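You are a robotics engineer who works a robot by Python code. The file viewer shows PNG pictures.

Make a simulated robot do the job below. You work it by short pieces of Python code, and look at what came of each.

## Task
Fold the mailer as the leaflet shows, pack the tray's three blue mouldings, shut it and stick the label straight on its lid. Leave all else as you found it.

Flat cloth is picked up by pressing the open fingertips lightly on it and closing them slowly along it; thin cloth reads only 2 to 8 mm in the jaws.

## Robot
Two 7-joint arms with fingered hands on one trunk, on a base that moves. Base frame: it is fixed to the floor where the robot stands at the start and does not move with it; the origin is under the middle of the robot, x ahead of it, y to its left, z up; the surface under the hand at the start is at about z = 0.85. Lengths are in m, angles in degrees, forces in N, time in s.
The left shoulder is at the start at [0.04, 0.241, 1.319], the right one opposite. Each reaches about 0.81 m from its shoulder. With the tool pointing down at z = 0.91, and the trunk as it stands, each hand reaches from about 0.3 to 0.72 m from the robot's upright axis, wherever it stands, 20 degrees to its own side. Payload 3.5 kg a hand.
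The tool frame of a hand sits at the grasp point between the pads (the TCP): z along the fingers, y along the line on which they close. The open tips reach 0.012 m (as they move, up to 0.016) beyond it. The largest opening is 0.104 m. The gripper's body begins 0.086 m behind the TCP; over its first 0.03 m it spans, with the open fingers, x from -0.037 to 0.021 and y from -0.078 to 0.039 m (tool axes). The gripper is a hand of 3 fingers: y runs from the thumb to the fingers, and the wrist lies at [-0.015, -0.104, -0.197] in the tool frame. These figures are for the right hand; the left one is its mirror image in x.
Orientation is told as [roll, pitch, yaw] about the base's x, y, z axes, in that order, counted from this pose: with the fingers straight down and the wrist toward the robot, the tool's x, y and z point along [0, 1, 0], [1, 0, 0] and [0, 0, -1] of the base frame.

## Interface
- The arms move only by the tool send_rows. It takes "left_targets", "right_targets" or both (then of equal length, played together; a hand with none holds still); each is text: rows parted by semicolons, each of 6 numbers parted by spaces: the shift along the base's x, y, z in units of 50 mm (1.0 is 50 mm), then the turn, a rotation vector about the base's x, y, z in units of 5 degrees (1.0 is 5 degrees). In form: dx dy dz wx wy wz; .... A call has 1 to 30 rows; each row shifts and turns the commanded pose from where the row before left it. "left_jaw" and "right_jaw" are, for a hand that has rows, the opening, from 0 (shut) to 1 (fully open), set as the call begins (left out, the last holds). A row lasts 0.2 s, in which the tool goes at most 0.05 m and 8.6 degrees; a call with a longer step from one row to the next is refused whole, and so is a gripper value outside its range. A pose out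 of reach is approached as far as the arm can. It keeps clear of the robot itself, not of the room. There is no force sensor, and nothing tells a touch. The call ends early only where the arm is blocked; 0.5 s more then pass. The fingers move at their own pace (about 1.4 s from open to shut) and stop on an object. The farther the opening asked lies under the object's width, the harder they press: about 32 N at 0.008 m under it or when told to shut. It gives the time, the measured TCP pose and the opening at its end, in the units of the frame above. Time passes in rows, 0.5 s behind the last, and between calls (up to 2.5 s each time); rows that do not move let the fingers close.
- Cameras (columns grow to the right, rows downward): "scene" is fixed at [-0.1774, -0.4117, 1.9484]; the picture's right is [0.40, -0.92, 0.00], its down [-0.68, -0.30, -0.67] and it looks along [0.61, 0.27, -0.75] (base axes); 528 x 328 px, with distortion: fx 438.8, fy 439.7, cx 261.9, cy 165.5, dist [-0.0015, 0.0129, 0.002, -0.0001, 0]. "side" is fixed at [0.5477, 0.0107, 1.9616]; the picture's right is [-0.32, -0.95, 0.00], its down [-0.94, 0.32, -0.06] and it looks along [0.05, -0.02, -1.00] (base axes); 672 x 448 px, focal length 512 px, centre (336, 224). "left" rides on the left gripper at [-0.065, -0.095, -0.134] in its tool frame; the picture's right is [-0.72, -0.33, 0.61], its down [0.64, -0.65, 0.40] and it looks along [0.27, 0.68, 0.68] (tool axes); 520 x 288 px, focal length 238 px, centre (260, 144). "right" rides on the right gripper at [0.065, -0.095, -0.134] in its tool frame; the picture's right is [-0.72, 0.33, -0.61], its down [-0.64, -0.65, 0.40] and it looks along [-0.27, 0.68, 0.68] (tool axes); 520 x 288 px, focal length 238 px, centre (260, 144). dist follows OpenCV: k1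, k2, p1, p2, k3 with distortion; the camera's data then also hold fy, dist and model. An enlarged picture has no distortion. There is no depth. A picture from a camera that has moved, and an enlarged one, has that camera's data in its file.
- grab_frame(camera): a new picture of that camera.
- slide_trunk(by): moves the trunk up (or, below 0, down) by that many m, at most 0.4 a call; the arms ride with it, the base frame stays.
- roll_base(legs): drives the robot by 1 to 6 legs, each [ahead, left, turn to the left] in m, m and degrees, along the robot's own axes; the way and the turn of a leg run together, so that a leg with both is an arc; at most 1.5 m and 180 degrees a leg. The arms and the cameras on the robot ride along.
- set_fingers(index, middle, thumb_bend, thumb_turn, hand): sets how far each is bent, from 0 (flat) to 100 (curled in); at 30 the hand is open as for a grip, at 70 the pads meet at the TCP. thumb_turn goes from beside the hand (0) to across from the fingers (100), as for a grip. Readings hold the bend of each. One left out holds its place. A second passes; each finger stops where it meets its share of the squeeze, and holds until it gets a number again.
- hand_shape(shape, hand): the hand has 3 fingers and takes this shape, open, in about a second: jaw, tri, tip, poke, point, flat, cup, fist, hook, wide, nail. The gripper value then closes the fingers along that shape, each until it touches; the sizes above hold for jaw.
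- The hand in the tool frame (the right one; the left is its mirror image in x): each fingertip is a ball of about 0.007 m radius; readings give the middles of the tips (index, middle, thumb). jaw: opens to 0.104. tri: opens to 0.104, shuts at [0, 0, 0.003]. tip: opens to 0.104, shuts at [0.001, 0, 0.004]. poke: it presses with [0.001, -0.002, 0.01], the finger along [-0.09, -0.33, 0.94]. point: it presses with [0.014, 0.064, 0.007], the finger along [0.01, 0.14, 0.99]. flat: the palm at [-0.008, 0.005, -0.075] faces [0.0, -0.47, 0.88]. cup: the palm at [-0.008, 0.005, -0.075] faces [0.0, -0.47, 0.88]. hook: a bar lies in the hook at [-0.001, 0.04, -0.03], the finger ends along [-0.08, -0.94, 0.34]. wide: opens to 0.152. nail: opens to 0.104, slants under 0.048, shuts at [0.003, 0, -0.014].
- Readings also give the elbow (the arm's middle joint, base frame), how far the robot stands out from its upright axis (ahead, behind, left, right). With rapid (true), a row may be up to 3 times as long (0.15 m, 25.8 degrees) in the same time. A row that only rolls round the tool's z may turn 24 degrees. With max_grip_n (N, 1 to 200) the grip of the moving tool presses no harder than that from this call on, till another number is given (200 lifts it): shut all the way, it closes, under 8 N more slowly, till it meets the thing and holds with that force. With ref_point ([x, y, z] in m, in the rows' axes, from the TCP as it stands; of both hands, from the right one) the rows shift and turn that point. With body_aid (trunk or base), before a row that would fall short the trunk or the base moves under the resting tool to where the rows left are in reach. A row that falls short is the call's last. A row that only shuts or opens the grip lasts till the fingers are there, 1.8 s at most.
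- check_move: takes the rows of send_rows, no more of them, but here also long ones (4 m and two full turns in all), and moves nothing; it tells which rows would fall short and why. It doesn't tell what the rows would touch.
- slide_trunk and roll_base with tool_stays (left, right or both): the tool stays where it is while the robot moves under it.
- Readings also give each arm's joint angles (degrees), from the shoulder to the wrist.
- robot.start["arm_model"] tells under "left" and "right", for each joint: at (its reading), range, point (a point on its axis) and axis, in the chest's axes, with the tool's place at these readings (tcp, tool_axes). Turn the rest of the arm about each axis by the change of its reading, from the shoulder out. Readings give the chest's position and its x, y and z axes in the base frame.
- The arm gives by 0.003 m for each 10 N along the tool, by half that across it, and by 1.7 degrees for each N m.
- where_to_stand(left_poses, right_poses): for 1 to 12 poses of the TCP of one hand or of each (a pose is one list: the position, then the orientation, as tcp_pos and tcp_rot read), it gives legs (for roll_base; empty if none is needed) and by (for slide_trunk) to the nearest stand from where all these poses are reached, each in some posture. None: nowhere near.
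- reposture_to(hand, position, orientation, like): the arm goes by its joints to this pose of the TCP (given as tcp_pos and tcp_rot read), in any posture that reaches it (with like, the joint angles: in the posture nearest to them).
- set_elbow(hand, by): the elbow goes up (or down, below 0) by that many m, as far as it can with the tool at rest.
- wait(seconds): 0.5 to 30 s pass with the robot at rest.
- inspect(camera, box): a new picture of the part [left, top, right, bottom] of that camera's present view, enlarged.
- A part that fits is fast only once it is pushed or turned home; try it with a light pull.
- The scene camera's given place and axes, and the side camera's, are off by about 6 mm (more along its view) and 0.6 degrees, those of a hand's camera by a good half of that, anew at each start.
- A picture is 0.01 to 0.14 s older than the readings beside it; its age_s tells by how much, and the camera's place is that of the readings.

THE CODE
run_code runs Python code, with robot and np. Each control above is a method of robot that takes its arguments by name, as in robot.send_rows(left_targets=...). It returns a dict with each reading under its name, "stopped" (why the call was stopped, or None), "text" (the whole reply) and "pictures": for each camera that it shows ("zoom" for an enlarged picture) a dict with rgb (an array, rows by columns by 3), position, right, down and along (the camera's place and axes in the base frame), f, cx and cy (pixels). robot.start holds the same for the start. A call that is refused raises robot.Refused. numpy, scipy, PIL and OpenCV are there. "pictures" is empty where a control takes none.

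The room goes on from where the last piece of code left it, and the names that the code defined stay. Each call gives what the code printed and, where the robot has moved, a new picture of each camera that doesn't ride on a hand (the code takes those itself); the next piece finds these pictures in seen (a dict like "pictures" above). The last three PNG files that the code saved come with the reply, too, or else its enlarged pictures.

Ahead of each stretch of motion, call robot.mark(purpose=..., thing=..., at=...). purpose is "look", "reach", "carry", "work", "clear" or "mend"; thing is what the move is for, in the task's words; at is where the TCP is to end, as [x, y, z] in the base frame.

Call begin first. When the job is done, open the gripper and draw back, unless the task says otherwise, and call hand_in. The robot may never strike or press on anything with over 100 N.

Request:
begin()

```text
The code runs in /workdir/runs/start0.
t: 0.0
left_tcp_pos: [0.3531, 0.2893, 1.0335]
left_tcp_rot: [0.1, -0.1, 0.0]
left_finger_gap: 0.1035
left_shape: jaw
left_bend: [30.0, 30.0, 30.0, 97.0]
left_fingertips: [[-0.0061, 0.0581, 0.0031], [0.0114, 0.0587, 0.0043], [0.0001, -0.0588, 0.003]]
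left_joint angles: [-1.3, 31.5, 4.5, 143.8, 26.6, -98.4, 22.7]
left_elbow: [0.0506, 0.4017, 1.0593]
right_tcp_pos: [0.4791, 0.0183, 1.0732]
right_tcp_rot: [0.0, 0.1, 0.0]
right_finger_gap: 0.1034
right_shape: jaw
right_bend: [30.0, 30.0, 30.0, 97.0]
right_fingertips: [[0.006, 0.0592, 0.0035], [-0.0113, 0.0591, 0.0045], [-0.0003, -0.059, 0.0015]]
right_joint angles: [78.3, 11.6, -82.9, 100.2, 39.3, -93.3, 83.7]
right_elbow: [0.332, -0.2761, 1.244]
trunk travel left (down, up): [-0.414, 0.34]
robot x, y, heading: [-0.0003, -0.002, 0.1]
stands out: [0.555, 0.24, 0.471, 0.326]
chest position: [0.0194, -0.0008, 1.3203]
chest axes: [[0.9985, 0.0, -0.0545], [0.0, 1.0, 0.0], [0.0545, 0.0, 0.9985]]
at 0 s; pictures: scene, side
```

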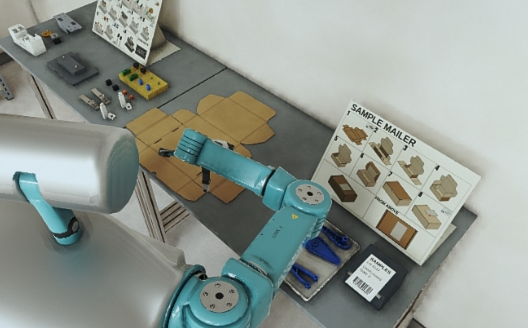

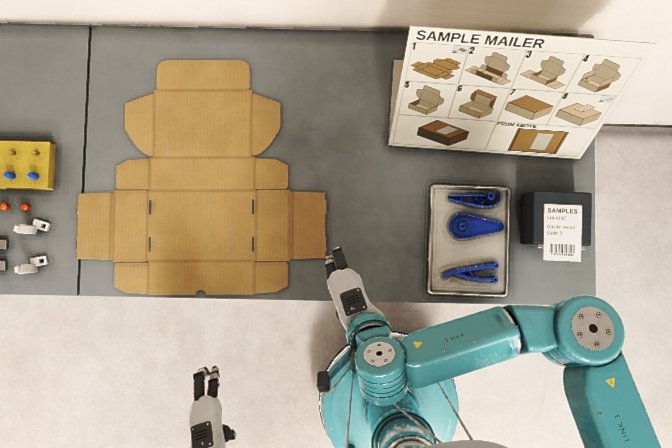

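```python
from PIL import Image
import os
def save(p,name,scale=1):
    im=Image.fromarray(np.asarray(p['rgb']).astype(np.uint8))
    if scale!=1: im=im.resize((int(im.width*scale),int(im.height*scale)),Image.LANCZOS)
    im.save(name); return im.size
r=robot.inspect(camera="side",box=[385,20,635,165]); print(r['text']); print(save(r['pictures']['zoom'],'leaf_side.png'))
r2=robot.inspect(camera="scene",box=[305,95,485,270]); print(save(r2['pictures']['zoom'],'leaf_scene.png'))
r3=robot.inspect(camera="side",box=[60,45,350,310]); print(save(r3['pictures']['zoom'],'box_side.png'))
print(robot.start.keys())
print(robot.start['arm_model'])
```

```text
2.69 times; it has an f, cx and cy of its own
(672, 448)
(528, 328)
(672, 448)
dict_keys(['stopped', 'text', 't', 'left_tcp_pos', 'left_tcp_rot', 'left_finger_gap', 'left_shape', 'left_bend', 'left_fingertips', 'left_joint angles', 'left_elbow', 'right_tcp_pos', 'right_tcp_rot', 'right_finger_gap', 'right_shape', 'right_bend', 'right_fingertips', 'right_joint angles', 'right_elbow', 'trunk travel left (down, up)', 'robot x, y, heading', 'stands out', 'chest position', 'chest axes', 'pictures', 'arm_model'])
{'left': {'at': [-1.26, 31.49, 4.47, 143.81, 26.56, -98.35, 22.73], 'range': [[-66.0, 170.0], [-23.0, 147.0], [-147.0, 147.0], [2.0, 144.0], [-164.0, 164.0], [-115.0, 115.0], [-172.0, 172.0]], 'point': [[0.02, 0.1735, 0.0], [0.02, 0.2405, 0.0], [0.0183, 0.2878, -0.0771], [0.043, 0.4, -0.2566], [0.1196, 0.3763, -0.2083], [0.234, 0.3039, -0.076], [0.2694, 0.3039, -0.118]], 'axis': [[0.0, -1.0, 0.0], [0.9998, 0.0, -0.022], [0.0188, -0.5223, 0.8525], [0.0665, -0.8501, -0.5223], [-0.6042, 0.3823, -0.6992], [-0.2956, -0.9223, -0.2489], [-0.6444, 0.0001, 0.7647]], 'slides': [False, False, False, False, False, False, False], 'tcp':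 [0.349, 0.2888, -0.2672], 'tool_axes': [[0.0001, 1.0, -0.0001], [0.9985, -0.0001, 0.0544], [0.0544, -0.0001, -0.9985]]}, 'right': {'at': [78.27, 11.59, -82.88, 100.21, 39.33, -93.33, 83.69], 'range': [[-66.0, 170.0], [-23.0, 147.0], [-147.0, 147.0], [2.0, 144.0], [-164.0, 164.0], [-115.0, 115.0], [-172.0, 172.0]], 'point': [[0.02, -0.1735, 0.0], [0.02, -0.2405, 0.0], [0.1068, -0.2587, -0.018], [0.3156, -0.2732, -0.0577], [0.348, -0.1855, -0.0527], [0.3569, 0.0024, -0.031], [0.3923, 0.0023, -0.073]], 'axis': [[0.0, -1.0, 0.0], [-0.2033, 0.0, -0.9791], [0.9592, -0.2008, -0.1991], [0.1773, -0.1214, 0.9766], [0.0468, 0.9923, 0.1149], [0.7602, -0.11, 0.6403], [0.6442, -0.0005, -0.7649]], 'slides': [False, False, False, False, False, False, False], 'tcp': [0.4719, 0.0174, -0.2223], 'tool_axes': [[0.0003, 1.0, -0.0004], [0.9985, -0.0003, 0.0542], [0.0542, -0.0004, -0.9985]]}}
at 0 s; pictures: leaf_side.png, leaf_scene.png, box_side.png
```

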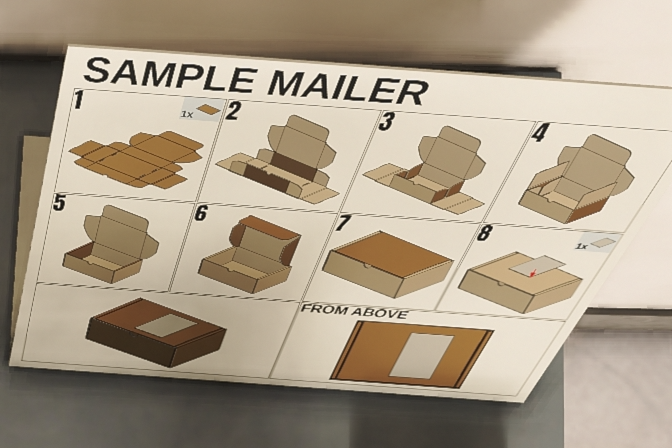

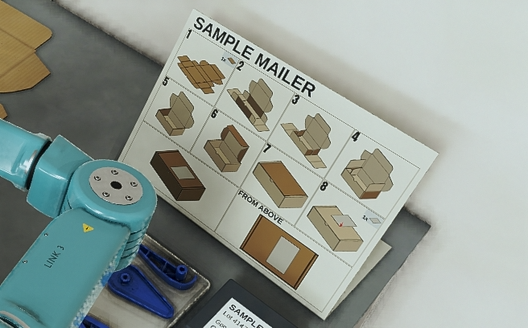

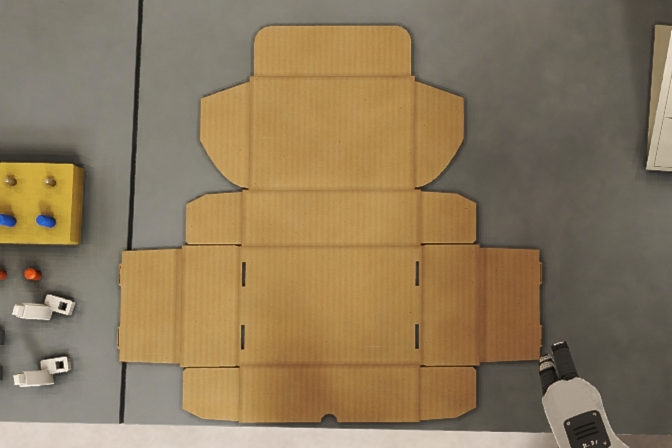

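```python
def insp(cam,box,name=None,scale=1):
    r=robot.inspect(camera=cam,box=box); p=r['pictures']['zoom']
    if name: save(p,name,scale)
    return p
p=insp("side",[405,45,517,120],'l1.png',1.5)
p=insp("side",[505,50,617,125],'l2.png',1.5)
p=insp("side",[400,85,512,160],'l3.png',1.5)
```

```text
at 0 s; pictures: l1.png, l2.png, l3.png
```

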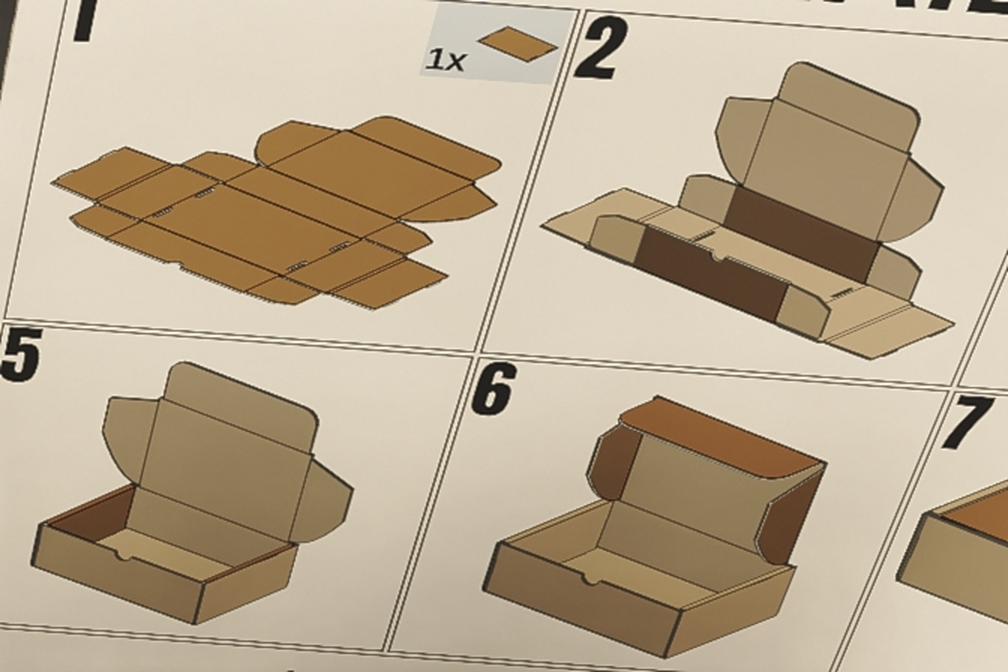

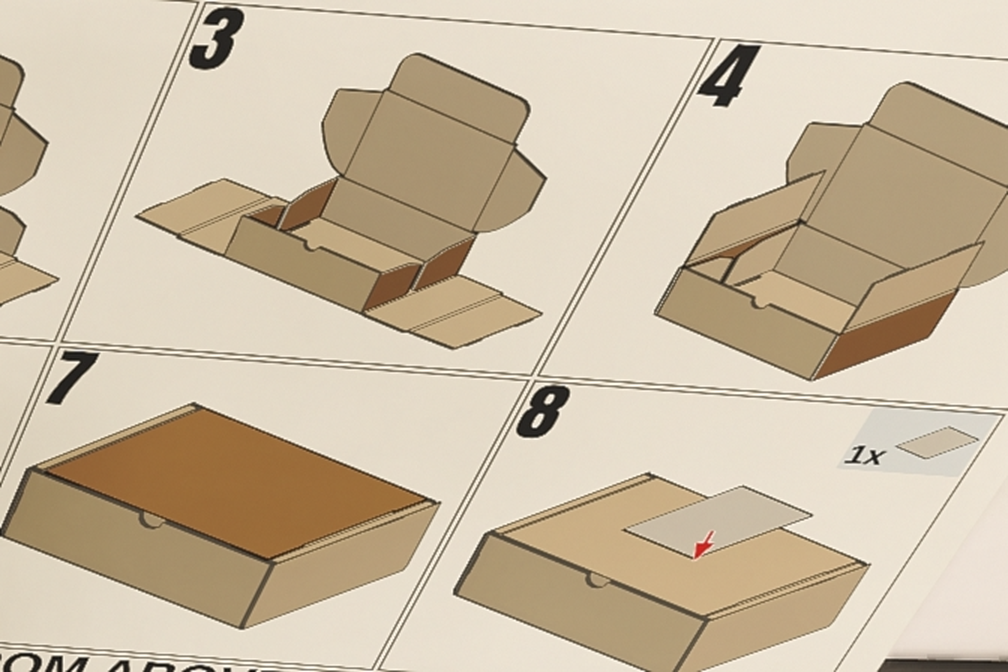

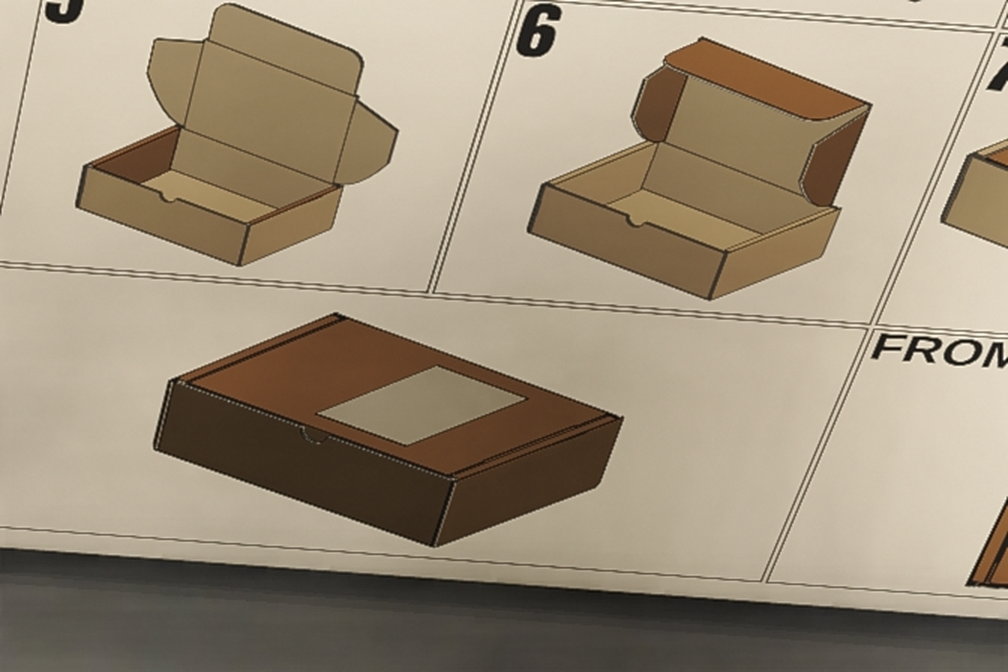

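```python
p=insp("side",[490,88,602,163],'l4.png',1.5)
p=insp("side",[420,175,610,302],'tray.png',1.5)
p=insp("scene",[270,210,440,320],'tray2.png',2)
```

```text
at 0 s; pictures: l4.png, tray.png, tray2.png
```

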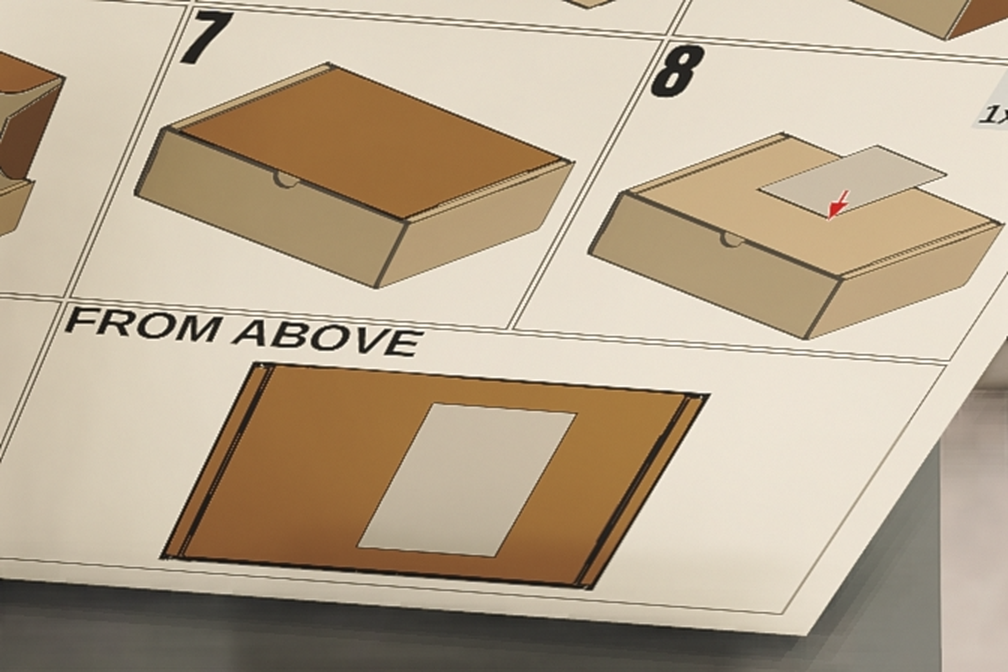

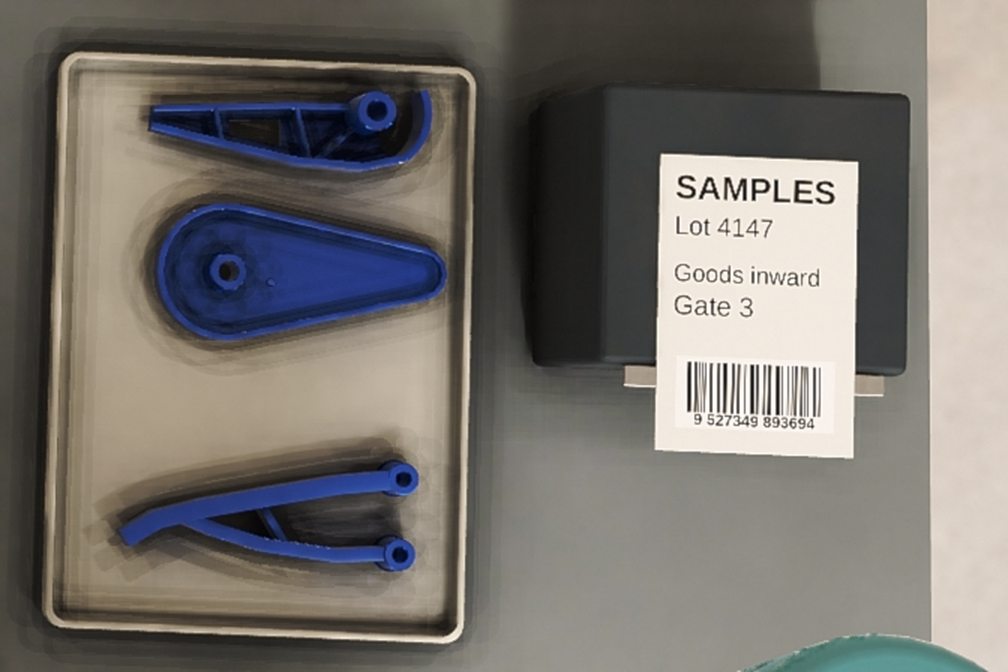

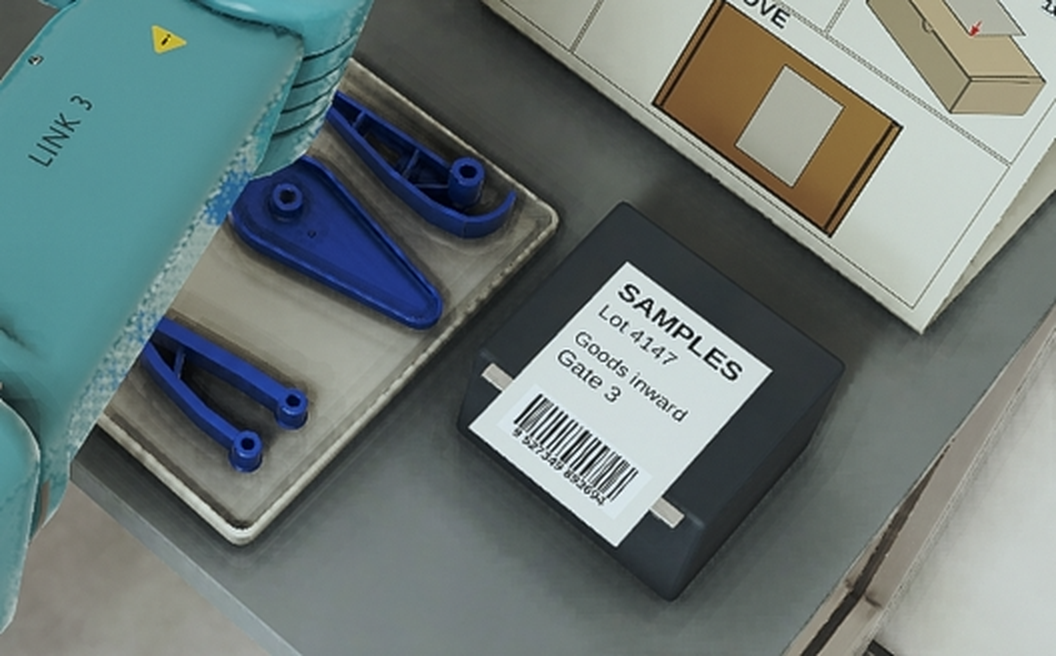

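```python
import cv2
def ray(p,u,v):
    r=np.array(p['right']);d=np.array(p['down']);a=np.array(p['along'])
    f=p['f']; fy=p.get('fy',f)
    x=(u-p['cx'])/f;y=(v-p['cy'])/fy
    if p.get('dist') is not None:
        K=np.array([[f,0,p['cx']],[0,fy,p['cy']],[0,0,1]])
        q=cv2.undistortPoints(np.array([[[u,v]]],float),K,np.array(p['dist'],float))[0,0];x,y=q
    w=a+x*r+y*d
    return np.array(p['position'],float),w/np.linalg.norm(w)
def bp(p,u,v,z):
    o,w=ray(p,u,v); return o+w*(z-o[2])/w[2]
def proj(p,X):
    X=np.asarray(X,float)-np.array(p['position'])
    z=X@np.array(p['along']); f=p['f']; fy=p.get('fy',f)
    return np.stack([p['cx']+f*(X@np.array(p['right']))/z,p['cy']+fy*(X@np.array(p['down']))/z],-1)
def tri(*obs):
    A=np.zeros((3,3));b=np.zeros(3)
    for p,u,v in obs:
        o,w=ray(p,u,v);M=np.eye(3)-np.outer(w,w);A+=M;b+=M@o
    X=np.linalg.solve(A,b)
    return X,[float(np.linalg.norm(np.cross(X-ray(p,u,v)[0],ray(p,u,v)[1]))) for p,u,v in obs]
S0=robot.start['pictures']['side'];C0=robot.start['pictures']['scene']
print({k:v for k,v in S0.items() if k!='rgb'});print({k:v for k,v in C0.items() if k!='rgb'})
pa=insp("side",[65,180,215,300],'a.png',1.5)
pb=insp("side",[195,180,345,300],'b.png',1.5)
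pc=insp("scene",[120,85,290,205],'c.png',2)
print({k:v for k,v in pa.items() if k!='rgb'})
```

```text
{'position': array([0.5477, 0.0107, 1.9616]), 'right': array([-0.3229, -0.9464,  0.    ]), 'down': array([-0.945 ,  0.3224, -0.055 ]), 'along': array([ 0.0521, -0.0178, -0.9985]), 'f': 512.4, 'cx': 336.0, 'cy': 224.0, 'age_s': 0.048}
{'position': array([-0.1774, -0.4117,  1.9484]), 'right': array([ 0.4026, -0.9154,  0.    ]), 'down': array([-0.6821, -0.3   , -0.6668]), 'along': array([ 0.6104,  0.2685, -0.7452]), 'f': 438.8, 'cx': 261.9, 'cy': 165.5, 'fy': 439.7, 'dist': array([-0.0015,  0.0129,  0.002 , -0.0001,  0.    ]), 'model': 'radial', 'age_s': 0.036}
{'position': array([0.5477, 0.0107, 1.9616]), 'right': array([-0.3229, -0.9464,  0.    ]), 'down': array([-0.945 ,  0.3224, -0.055 ]), 'along': array([ 0.0521, -0.0178, -0.9985]), 'f': 1913.0, 'cx': 1067.7, 'cy': 164.3, 'age_s': 0.048}
at 0 s; pictures: a.png, b.png, c.png
```

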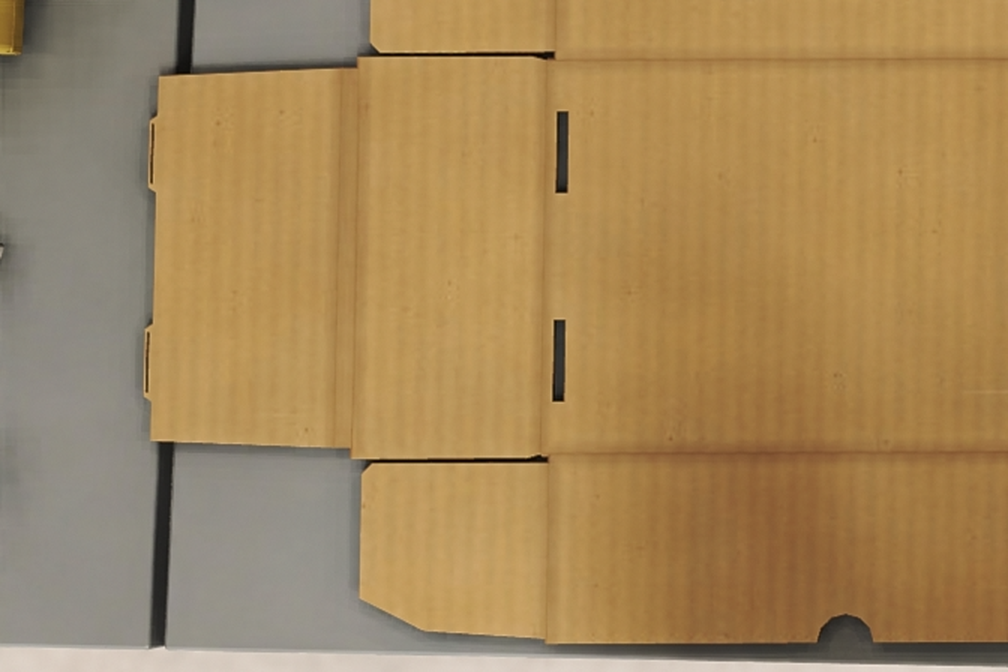

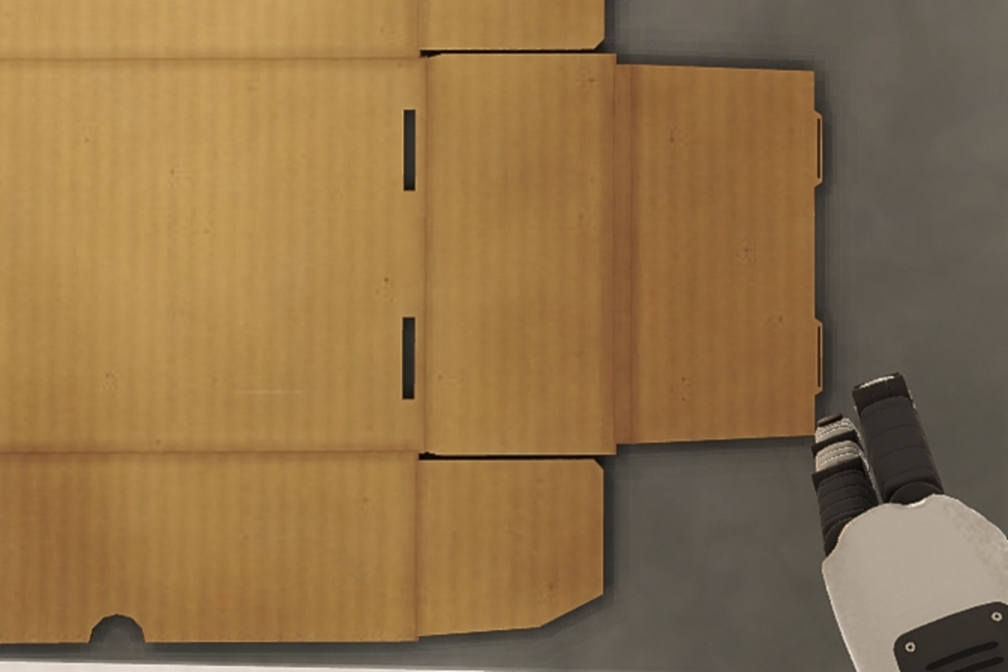

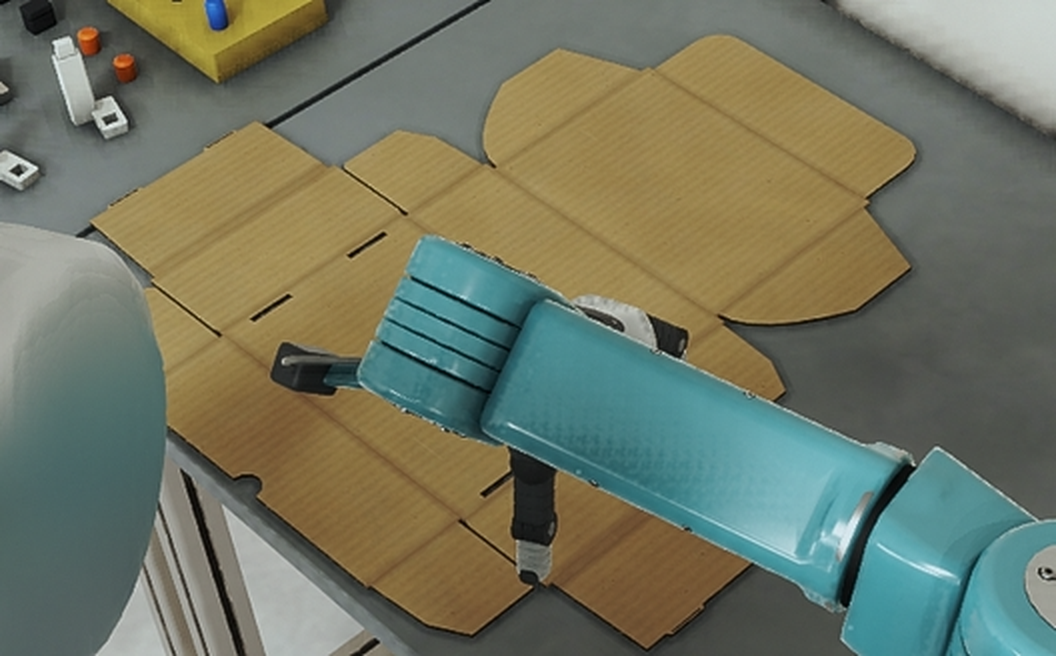

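```python
def U(u,s): return (u+0.5)/s-0.5
def T2(a,sa,ua,va,b,sb,ub,vb): return tri((a,U(ua,sa),U(va,sa)),(b,U(ub,sb),U(vb,sb)))
for n,args in dict(s1=(pa,1.5,562,152,pc,2,367,245),s2=(pa,1.5,559,360,pc,2,271,307),c1=(pa,1.5,159,76,pc,2,257,121),c2=(pa,1.5,151,441,pc,2,91,222),c3=(pb,1.5,815,437,pc,2,649,648),c4=(pb,1.5,417,641,pc,2,367,586),c5=(pb,1.5,420,455,pc,2,461,521)).items():
    print(n,T2(*args))
pd_=insp("side",[110,50,300,200],'d.png',1.5)
```

```text
s1 (array([0.77935909, 0.36627588, 0.82020567]), [0.005039814906227414, 0.005039814906227337])
s2 (array([0.70033282, 0.39159311, 0.82303971]), [0.005053437749241455, 0.005053437749241502])
c1 (array([0.86156294, 0.50959409, 0.81695066]), [0.006179608490337004, 0.006179608490337252])
c2 (array([0.72277853, 0.55349593, 0.8207102 ]), [0.006627849422906145, 0.006627849422905998])
c3 (array([0.54551623, 0.03267967, 0.8285536 ]), [0.004615246738838808, 0.004615246738838854])
c4 (array([0.52005862, 0.20667755, 0.8280398 ]), [0.004128727931566045, 0.004128727931566263])
c5 (array([0.5890897 , 0.18306531, 0.82382427]), [0.004405891392049156, 0.004405891392049115])
at 0 s; pictures: d.png
```

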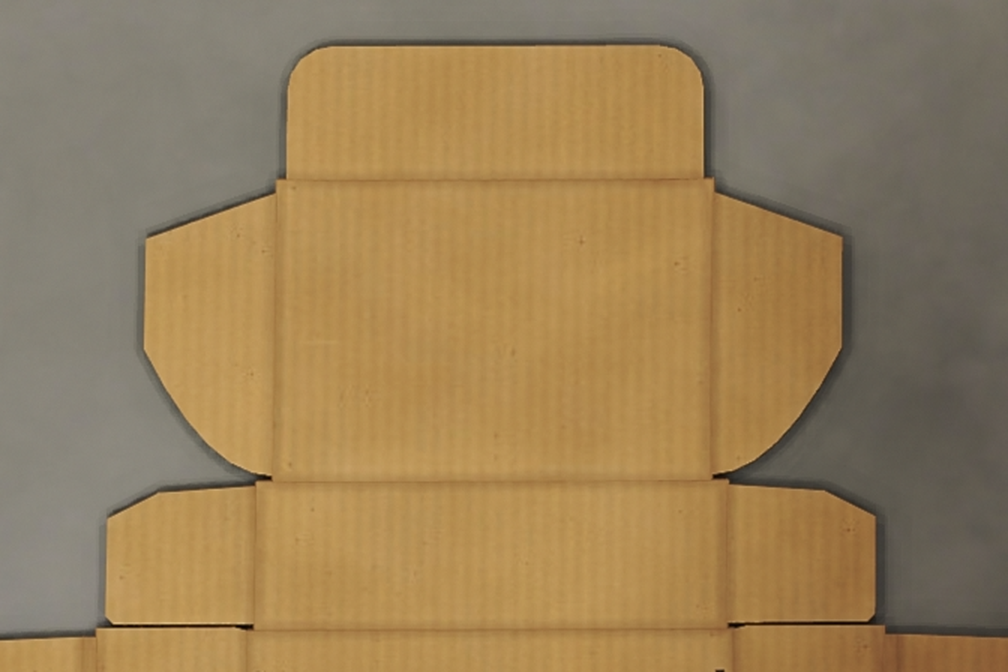

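```python
L0=robot.grab_frame(camera="left")['pictures']['left'];R0=robot.grab_frame(camera="right")['pictures']['right']
save(L0,'L0.png',2);save(R0,'R0.png',2)
print({k:v for k,v in L0.items() if k!='rgb'});print({k:v for k,v in R0.items() if k!='rgb'})
```

```text
{'position': array([0.2581, 0.2233, 1.1684]), 'right': array([-0.3253, -0.7195, -0.6136]), 'down': array([-0.6529,  0.6403, -0.4047]), 'along': array([ 0.6841,  0.2689, -0.678 ]), 'f': 237.9, 'cx': 260.0, 'cy': 144.0, 'age_s': 0.041}
{'position': array([0.3832, 0.081 , 1.2075]), 'right': array([ 0.3261, -0.7186,  0.6142]), 'down': array([-0.6524, -0.6412, -0.4039]), 'along': array([ 0.684, -0.269, -0.678]), 'f': 237.9, 'cx': 260.0, 'cy': 144.0, 'age_s': 0.037}
at 0 s; pictures: L0.png, R0.png
```

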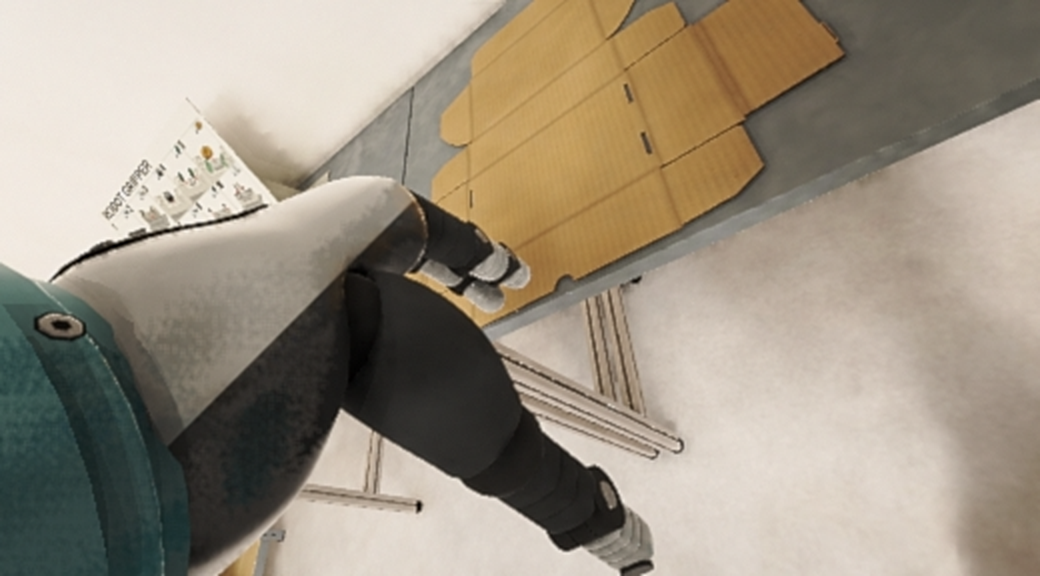

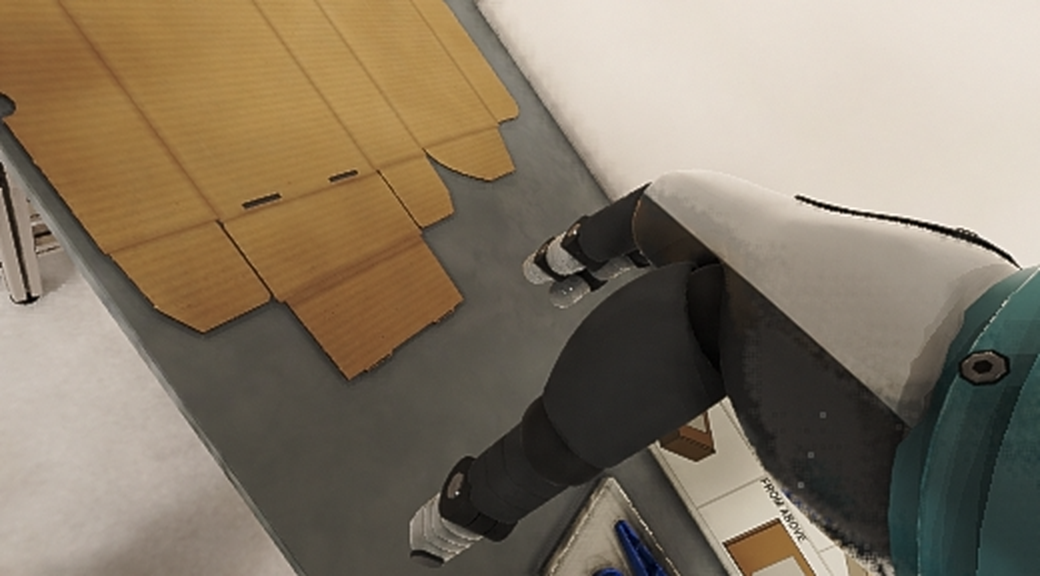

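```python
La=insp("left",[240,0,440,165],'La.png',2)
Ra=insp("right",[0,20,280,200],'Ra.png',2)
Lb=insp("left",[200,0,360,110],'Lb.png',2)
```

```text
at 0 s; pictures: La.png, Ra.png, Lb.png
```

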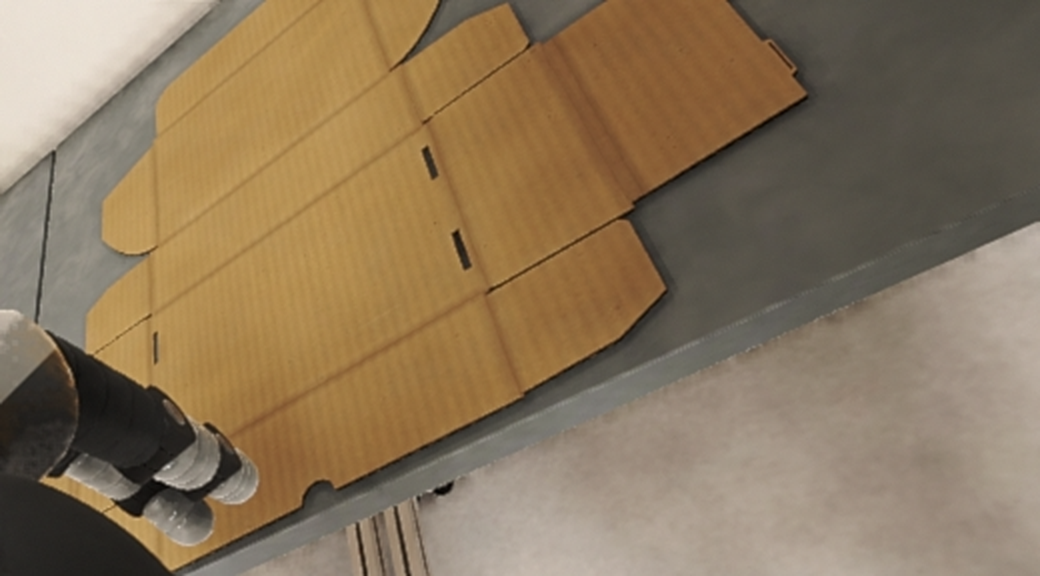

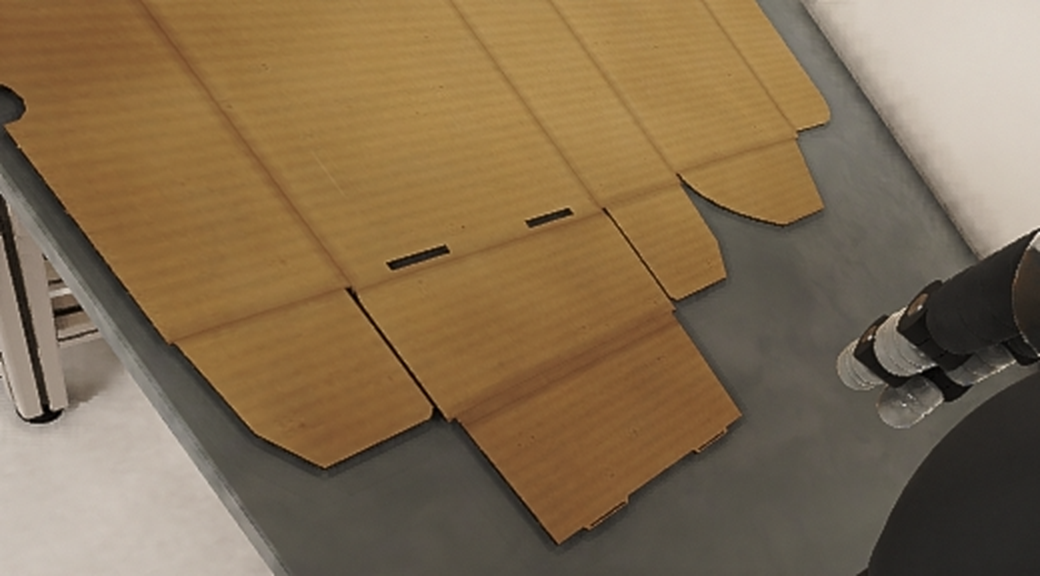

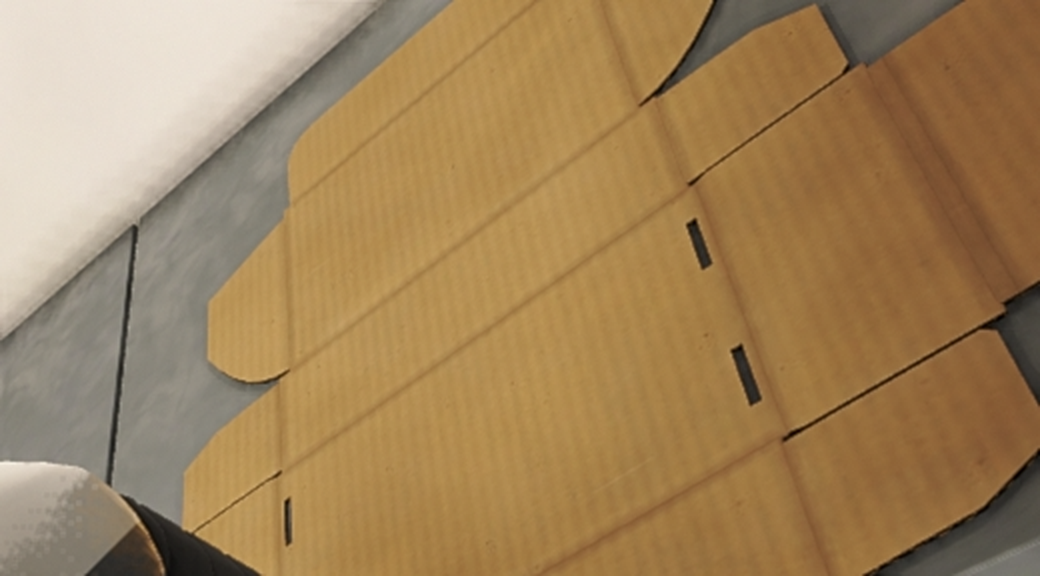

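```python
from scipy.optimize import least_squares
from scipy.spatial.transform import Rotation as Rot
OBS={
'RSN':[('side',pb,1.5,408,358),('left',La,2,461,249),('right',Ra,2,418,258),('left',Lb,2,746,375)],
'RSF':[('side',pb,1.5,409,150),('left',La,2,429.5,162.5),('right',Ra,2,549,217.5),('left',Lb,2,699,244)],
'LSF':[('side',pa,1.5,562,152),('scene',pc,2,367,245),('left',Lb,2,288,521)],
'LSN':[('side',pa,1.5,559,360),('scene',pc,2,271,307)],
'RIN':[('side',pb,1.5,815,437),('scene',pc,2,649,648),('left',La,2,807,94),('right',Ra,2,558,543)],
'RIF':[('side',pb,1.5,814,71),('right',Ra,2,741,415)],
'FR':[('side',pb,1.5,417,641),('scene',pc,2,367,586),('left',La,2,524,396),('right',Ra,2,171,344)],
'FER':[('side',pb,1.5,603,595),('scene',pc,2,472,634),('left',La,2,666,289),('right',Ra,2,325,467)],
'LDR':[('side',pd_,1.5,842,237),('scene',pc,2,911,268),('right',Ra,2,823,208)],
'LDR2':[('side',pd_,1.5,841,348),('scene',pc,2,857,310),('right',Ra,2,784,225)],
'LDL':[('side',pd_,1.5,146,238),('scene',pc,2,557,48),('left',Lb,2,208,302)],
'BER':[('side',pd_,1.5,875,516),('left',Lb,2,817,5),('right',Ra,2,718,241)],
'LIF':[('side',pa,1.5,159,76),('scene',pc,2,257,121)],
'LIN':[('side',pa,1.5,151,441),('scene',pc,2,91,222)],
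}
CAMS=['side','scene','left','right']
CORR={c:np.zeros(6) for c in CAMS}
def corr(p,c):
    # c: 3 translation, 3 rotvec, in camera axes
    M=np.stack([p['right'],p['down'],p['along']],1)
    u,_,vt=np.linalg.svd(M);M=u@vt
    q=dict(p);q['position']=np.array(p['position'])+M@c[:3]
    M2=M@Rot.from_rotvec(c[3:]).as_matrix()
    q['right'],q['down'],q['along']=M2.T
    return q
names=list(OBS)
def res(x):
    cs={c:x[6*i:6*i+6] for i,c in enumerate(CAMS)}
    z=x[24];P=x[25:].reshape(-1,2);r=[]
    for n,xy in zip(names,P):
        for c,p,s,u,v in OBS[n]:
            q=corr(p,cs[c]);e=proj(q,[xy[0],xy[1],z])-[U(u,s),U(v,s)]
            r+=list(e*s/1.5)
    for c in CAMS:
        k=1 if c in('side','scene') else 0.55
        r+=list(cs[c][:3]/(np.array([.004,.004,.007])*k))+list(cs[c][3:]/(np.radians(0.4)*k))
    return np.array(r)
x0=np.r_[np.zeros(24),0.84,np.concatenate([bp(OBS[n][0][1],U(OBS[n][0][3],1.5),U(OBS[n][0][4],1.5),.84)[:2] for n in names])]
sol=least_squares(res,x0);x=sol.x
cov=np.linalg.inv(sol.jac.T@sol.jac)
print('z',x[24],np.sqrt(cov[24,24]),'cost',sol.cost,len(sol.fun))
for i,c in enumerate(CAMS): CORR[c]=x[6*i:6*i+6];print(c,np.round(x[6*i:6*i+3]*1000,1),np.round(np.degrees(x[6*i+3:6*i+6]),2))
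for i,n in enumerate(names): print(n,np.round(x[25+2*i:27+2*i],4),np.round(np.sqrt(np.diag(cov)[25+2*i:27+2*i]),4))
print(np.round(sol.fun,1))
```

```text
z 0.8490728839447219 0.0034418241218051172 cost 225.42710507908544 110
side [0.1 0.2 1.3] [-0.    0.13 -0.46]
scene [ 1.2  1.5 -1.6] [ 0.52 -0.36 -0.34]
left [-0.5 -0.9  1.1] [ 0.13 -0.52 -0.21]
right [-0.7  0.1 -1.6] [-0.53 -0.09  0.4 ]
RSN [0.6204 0.1731] [0.0031 0.0019]
RSF [0.6973 0.148 ] [0.0034 0.002 ]
LSF [0.7667 0.3602] [0.0038 0.0025]
LSN [0.6901 0.3851] [0.0035 0.0026]
RIN [0.5424 0.0333] [0.0027 0.0019]
RIF [ 0.6764 -0.0115] [0.0033 0.0021]
FR [0.5159 0.2032] [0.0027 0.0019]
FER [0.5102 0.13  ] [0.0026 0.0018]
LDR [0.8957 0.0193] [0.0044 0.0023]
LDR2 [0.8439 0.0365] [0.0041 0.0022]
LDL [1.0033 0.3454] [0.0051 0.0028]
BER [0.7625 0.0508] [0.0037 0.0021]
LIF [0.8445 0.4995] [0.0043 0.0032]
LIN [0.71   0.5433] [0.0037 0.0033]
[ 0.2  0.3  0.6  0.3 -0.3 -1.9  0.4 -0.6  0.1  0.1  0.9 -0.3 -1.2 -2.4
  0.7 -0.7 -0.3  0.4 -0.  -0.1 -0.  -0.7 -0.3  0.2  0.5  0.3 -0.2 -0.7
 -1.   0.2  2.1  0.7  0.3 -2.   1.2  0.7  0.1 -2.4  0.2 -0.1  1.5  0.4
 -0.6 -0.1 -0.8 -0.1 -0.2 -0.1  0.4  0.1  0.6  0.7  0.1 -0.5  1.8  0.6
  0.2 -0.3 -0.3 -3.4  2.2 -0.2 -0.7  0.2 -0.7 -2.9 -0.9  0.6  0.1 -0.2
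  0.8 -1.  -4.7 -1.7 -5.1  1.5  3.1 17.2  0.2 -0.1 -0.5 -0.3  0.3 -0.2
 -0.6 -0.5  0.   0.1  0.2 -0.   0.3 -1.1  0.3  0.4 -0.2  1.3 -0.9 -0.9
 -0.2 -0.4  0.3  0.6 -2.3 -0.9 -0.3  0.  -0.4 -2.4 -0.4  1.8]
at 0 s; pictures: none, as the robot has not moved
```

```python
OBS['BER'][2]=('right',Ra,2,725,278)
sol=least_squares(res,x0);x=sol.x
cov=np.linalg.inv(sol.jac.T@sol.jac)
print('z',x[24],np.sqrt(cov[24,24]),'cost',sol.cost,len(sol.fun))
for i,c in enumerate(CAMS): CORR[c]=x[6*i:6*i+6];print(c,np.round(x[6*i:6*i+3]*1000,1),np.round(np.degrees(x[6*i+3:6*i+6]),2))
PT={n:x[25+2*i:27+2*i] for i,n in enumerate(names)}
for n in names: print(n,np.round(PT[n],4))
ZB=x[24]
ctr=(PT['RSN']+PT['RSF']+PT['LSF']+PT['LSN'])/4
ey=(PT['LIF']+PT['LIN']-PT['RIF']-PT['RIN']);ey/=np.linalg.norm(ey);ex=np.array([ey[1],-ey[0]])
print(ctr,np.degrees(np.arctan2(ex[1],ex[0])))
def loc(p,cam,s,u,v,z=None):
    X=bp(corr(p,CORR[cam]),U(u,s),U(v,s),ZB if z is None else z)[:2]-ctr
    return np.round(np.array([X@ex,X@ey])*1000,1)
for nm,(p,pts) in dict(pb=(pb,[(426,58),(424,452),(417,641),(417,455),(420,50),(604,42),(604,468),(603,595),(541,627),(615,54),(615,454),(632,65),(631,443),(814,71),(815,437),(823,120),(823,180),(822,325),(822,388),(404,110),(415,110),(404,190),(415,190),(402,317),(414,398),(118,614),(90,641),(146,641)]),
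   pa=(pa,[(547,60),(542,455),(547,642),(554,52),(358,57),(352,458),(340,69),(335,447),(159,76),(151,441),(150,125),(143,390),(557,111),(568,111),(553,401),(565,401),(360,598),(421,630),(165,648),(1000,660)]),
   pd=(pd_,[(256,481),(729,480),(272,479),(712,479),(277,180),(713,178),(287,179),(704,178),(330,46),(660,45),(146,238),(144,350),(842,237),(841,348),(714,192),(276,193),(200,437),(790,432),(875,516),(828,491),(107,517)])).items():
    print(nm)
    for u,v in pts: print('  ',(u,v),loc(p,'side',1.5,u,v))
```

```text
z 0.8469968420957947 0.0034543543852825986 cost 10.923591165727537 110
side [-0.2 -0.6  2. ] [ 0.03  0.21 -0.36]
scene [ 0.5  2.2 -1.2] [ 0.51 -0.25 -0.33]
left [-1.9 -0.7  1.2] [ 0.25 -0.24  0.06]
right [-0.3  1.4 -0.4] [-0.12 -0.04  0.03]
RSN [0.6217 0.1717]
RSF [0.6987 0.1463]
LSF [0.7686 0.3584]
LSN [0.6919 0.3835]
RIN [0.5436 0.0315]
RIF [ 0.6782 -0.013 ]
FR [0.5171 0.2021]
FER [0.5114 0.1286]
LDR [0.8979 0.018 ]
LDR2 [0.846  0.0352]
LDL [1.0053 0.3429]
BER [0.7611 0.0457]
LIF [0.8466 0.4976]
LIN [0.712  0.5417]
[0.695247   0.26498773] -18.253898326851736
pb
   (426, 58) [  76.4 -118.1]
   (424, 452) [ -76.7 -118.1]
   (417, 641) [-149.3 -115.7]
   (417, 455) [ -77.8 -115.4]
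   (420, 50) [  79.6 -115.8]
   (604, 42) [  82.5 -187.4]
   (604, 468) [ -83.1 -187.6]
   (603, 595) [-132.  -187.3]
   (541, 627) [-144.1 -163.4]
   (615, 54) [  77.7 -191.7]
   (615, 454) [ -77.7 -191.9]
   (632, 65) [  73.4 -198.4]
   (631, 443) [ -73.5 -198.1]
   (814, 71) [  70.8 -269.3]
   (815, 437) [ -71.5 -269.2]
   (823, 120) [  51.6 -272.7]
   (823, 180) [  28.2 -272.6]
   (822, 325) [ -28.2 -272.1]
   (822, 388) [ -52.6 -272. ]
   (404, 110) [  56.1 -109.7]
   (415, 110) [  56.1 -114. ]
   (404, 190) [  24.9 -109.8]
   (415, 190) [  24.9 -114.1]
   (402, 317) [ -24.4 -109.3]
   (414, 398) [ -55.8 -114.1]
   (118, 614) [-138.4   -0.6]
   (90, 641) [-148.7   10.1]
   (146, 641) [-148.8  -11.4]
pa
   (547, 60) [ 76.5 117.9]
   (542, 455) [-76.8 117.3]
   (547, 642) [-148.6  114.2]
   (554, 52) [ 79.6 115.3]
   (358, 57) [ 77.9 191.4]
   (352, 458) [-77.7 190.6]
   (340, 69) [ 73.3 198.3]
   (335, 447) [-73.4 197.2]
   (159, 76) [ 70.8 268.5]
   (151, 441) [-70.8 268.2]
   (150, 125) [ 51.7 271.5]
   (143, 390) [-51.2 271.7]
   (557, 111) [ 56.6 113.7]
   (568, 111) [ 56.5 109.4]
   (553, 401) [-56.  113.4]
   (565, 401) [-56.1 108.8]
   (360, 598) [-131.5  186.4]
   (421, 630) [-143.8  162.7]
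   (165, 648) [-150.3  260.9]
   (1000, 660) [-156.3  -60. ]
pd
   (256, 481) [149.8 114.9]
   (729, 480) [ 149.6 -115.9]
   (272, 479) [150.8 107.1]
   (712, 479) [ 150.1 -107.6]
   (277, 180) [299.2 107. ]
   (713, 178) [ 299.6 -107.3]
   (287, 179) [299.7 102.1]
   (704, 178) [ 299.6 -102.9]
   (330, 46) [366.3  81.9]
   (660, 45) [366.4 -80.8]
   (146, 238) [270.4 170.8]
   (144, 350) [214.7 170.7]
   (842, 237) [ 269.9 -170.9]
   (841, 348) [ 214.7 -170.5]
   (714, 192) [ 292.6 -107.8]
   (276, 193) [292.7 107.4]
   (200, 437) [171.6 142.6]
   (790, 432) [ 173.2 -145.6]
   (875, 516) [ 131.6 -187.2]
   (828, 491) [ 144.  -164.3]
   (107, 517) [132.4 187.2]
at 0 s; pictures: none, as the robot has not moved
```

```python
_=insp("right",[250,95,340,160],'f1.png',2)
_=insp("right",[190,215,280,288],'f2.png',2)
_=insp("side",[170,355,250,448],'f3.png',1.5)
```

```text
at 0 s; pictures: f1.png, f2.png, f3.png
```

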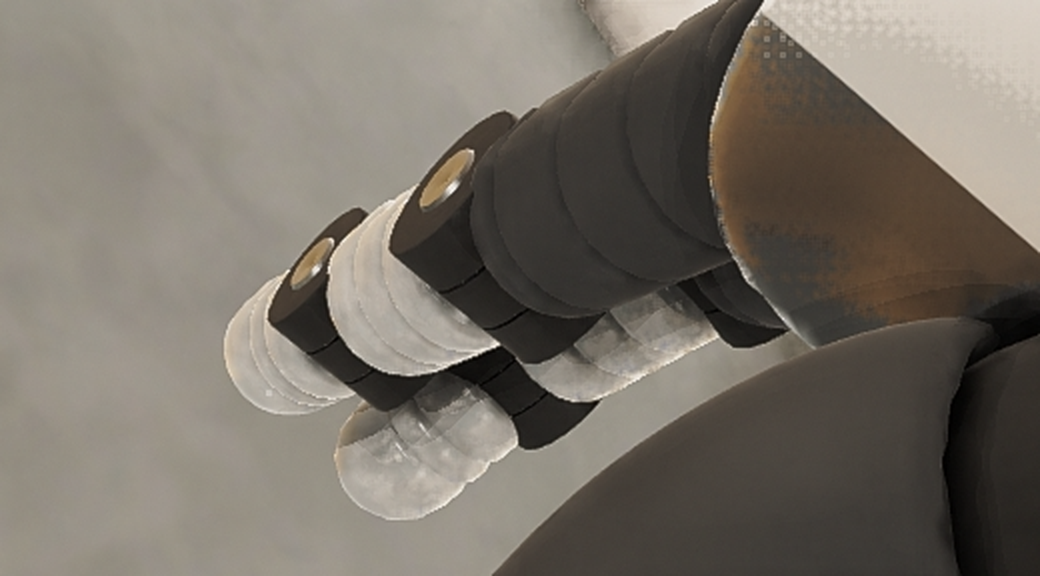

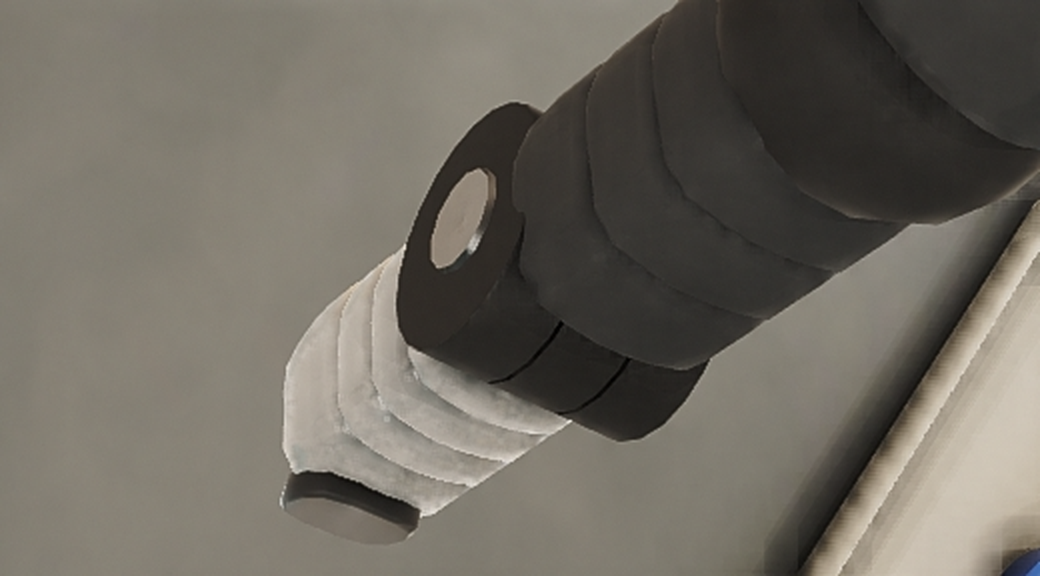

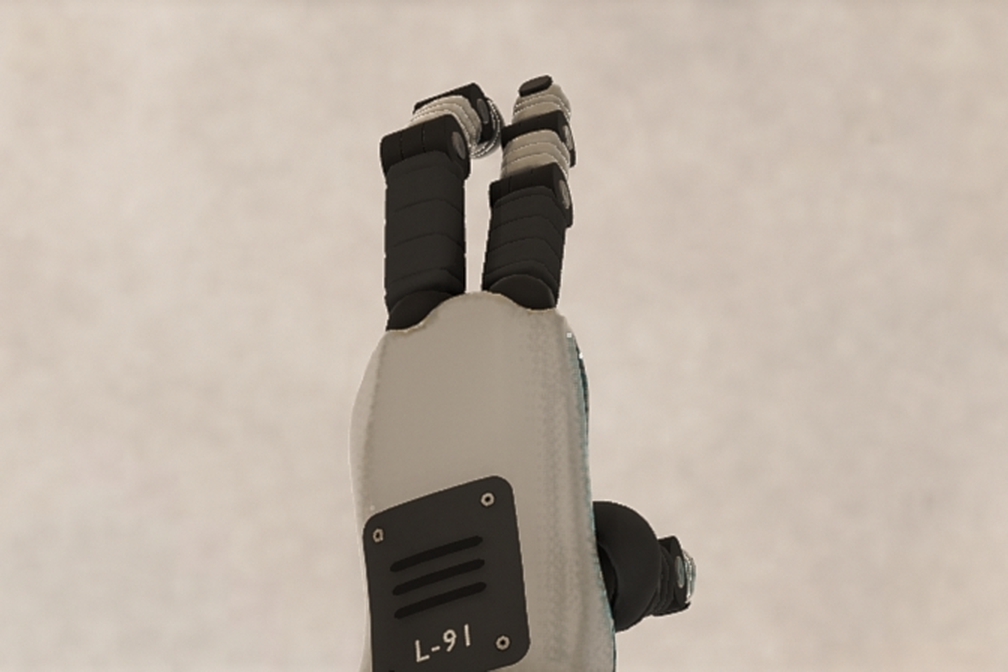

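```python
_=insp("scene",[150,120,240,205],'f4.png',2)
_=insp("side",[290,235,470,448],'f5.png',1.5)
_=insp("scene",[100,130,260,290],'f6.png',2)
```

```text
at 0 s; pictures: f4.png, f5.png, f6.png
```

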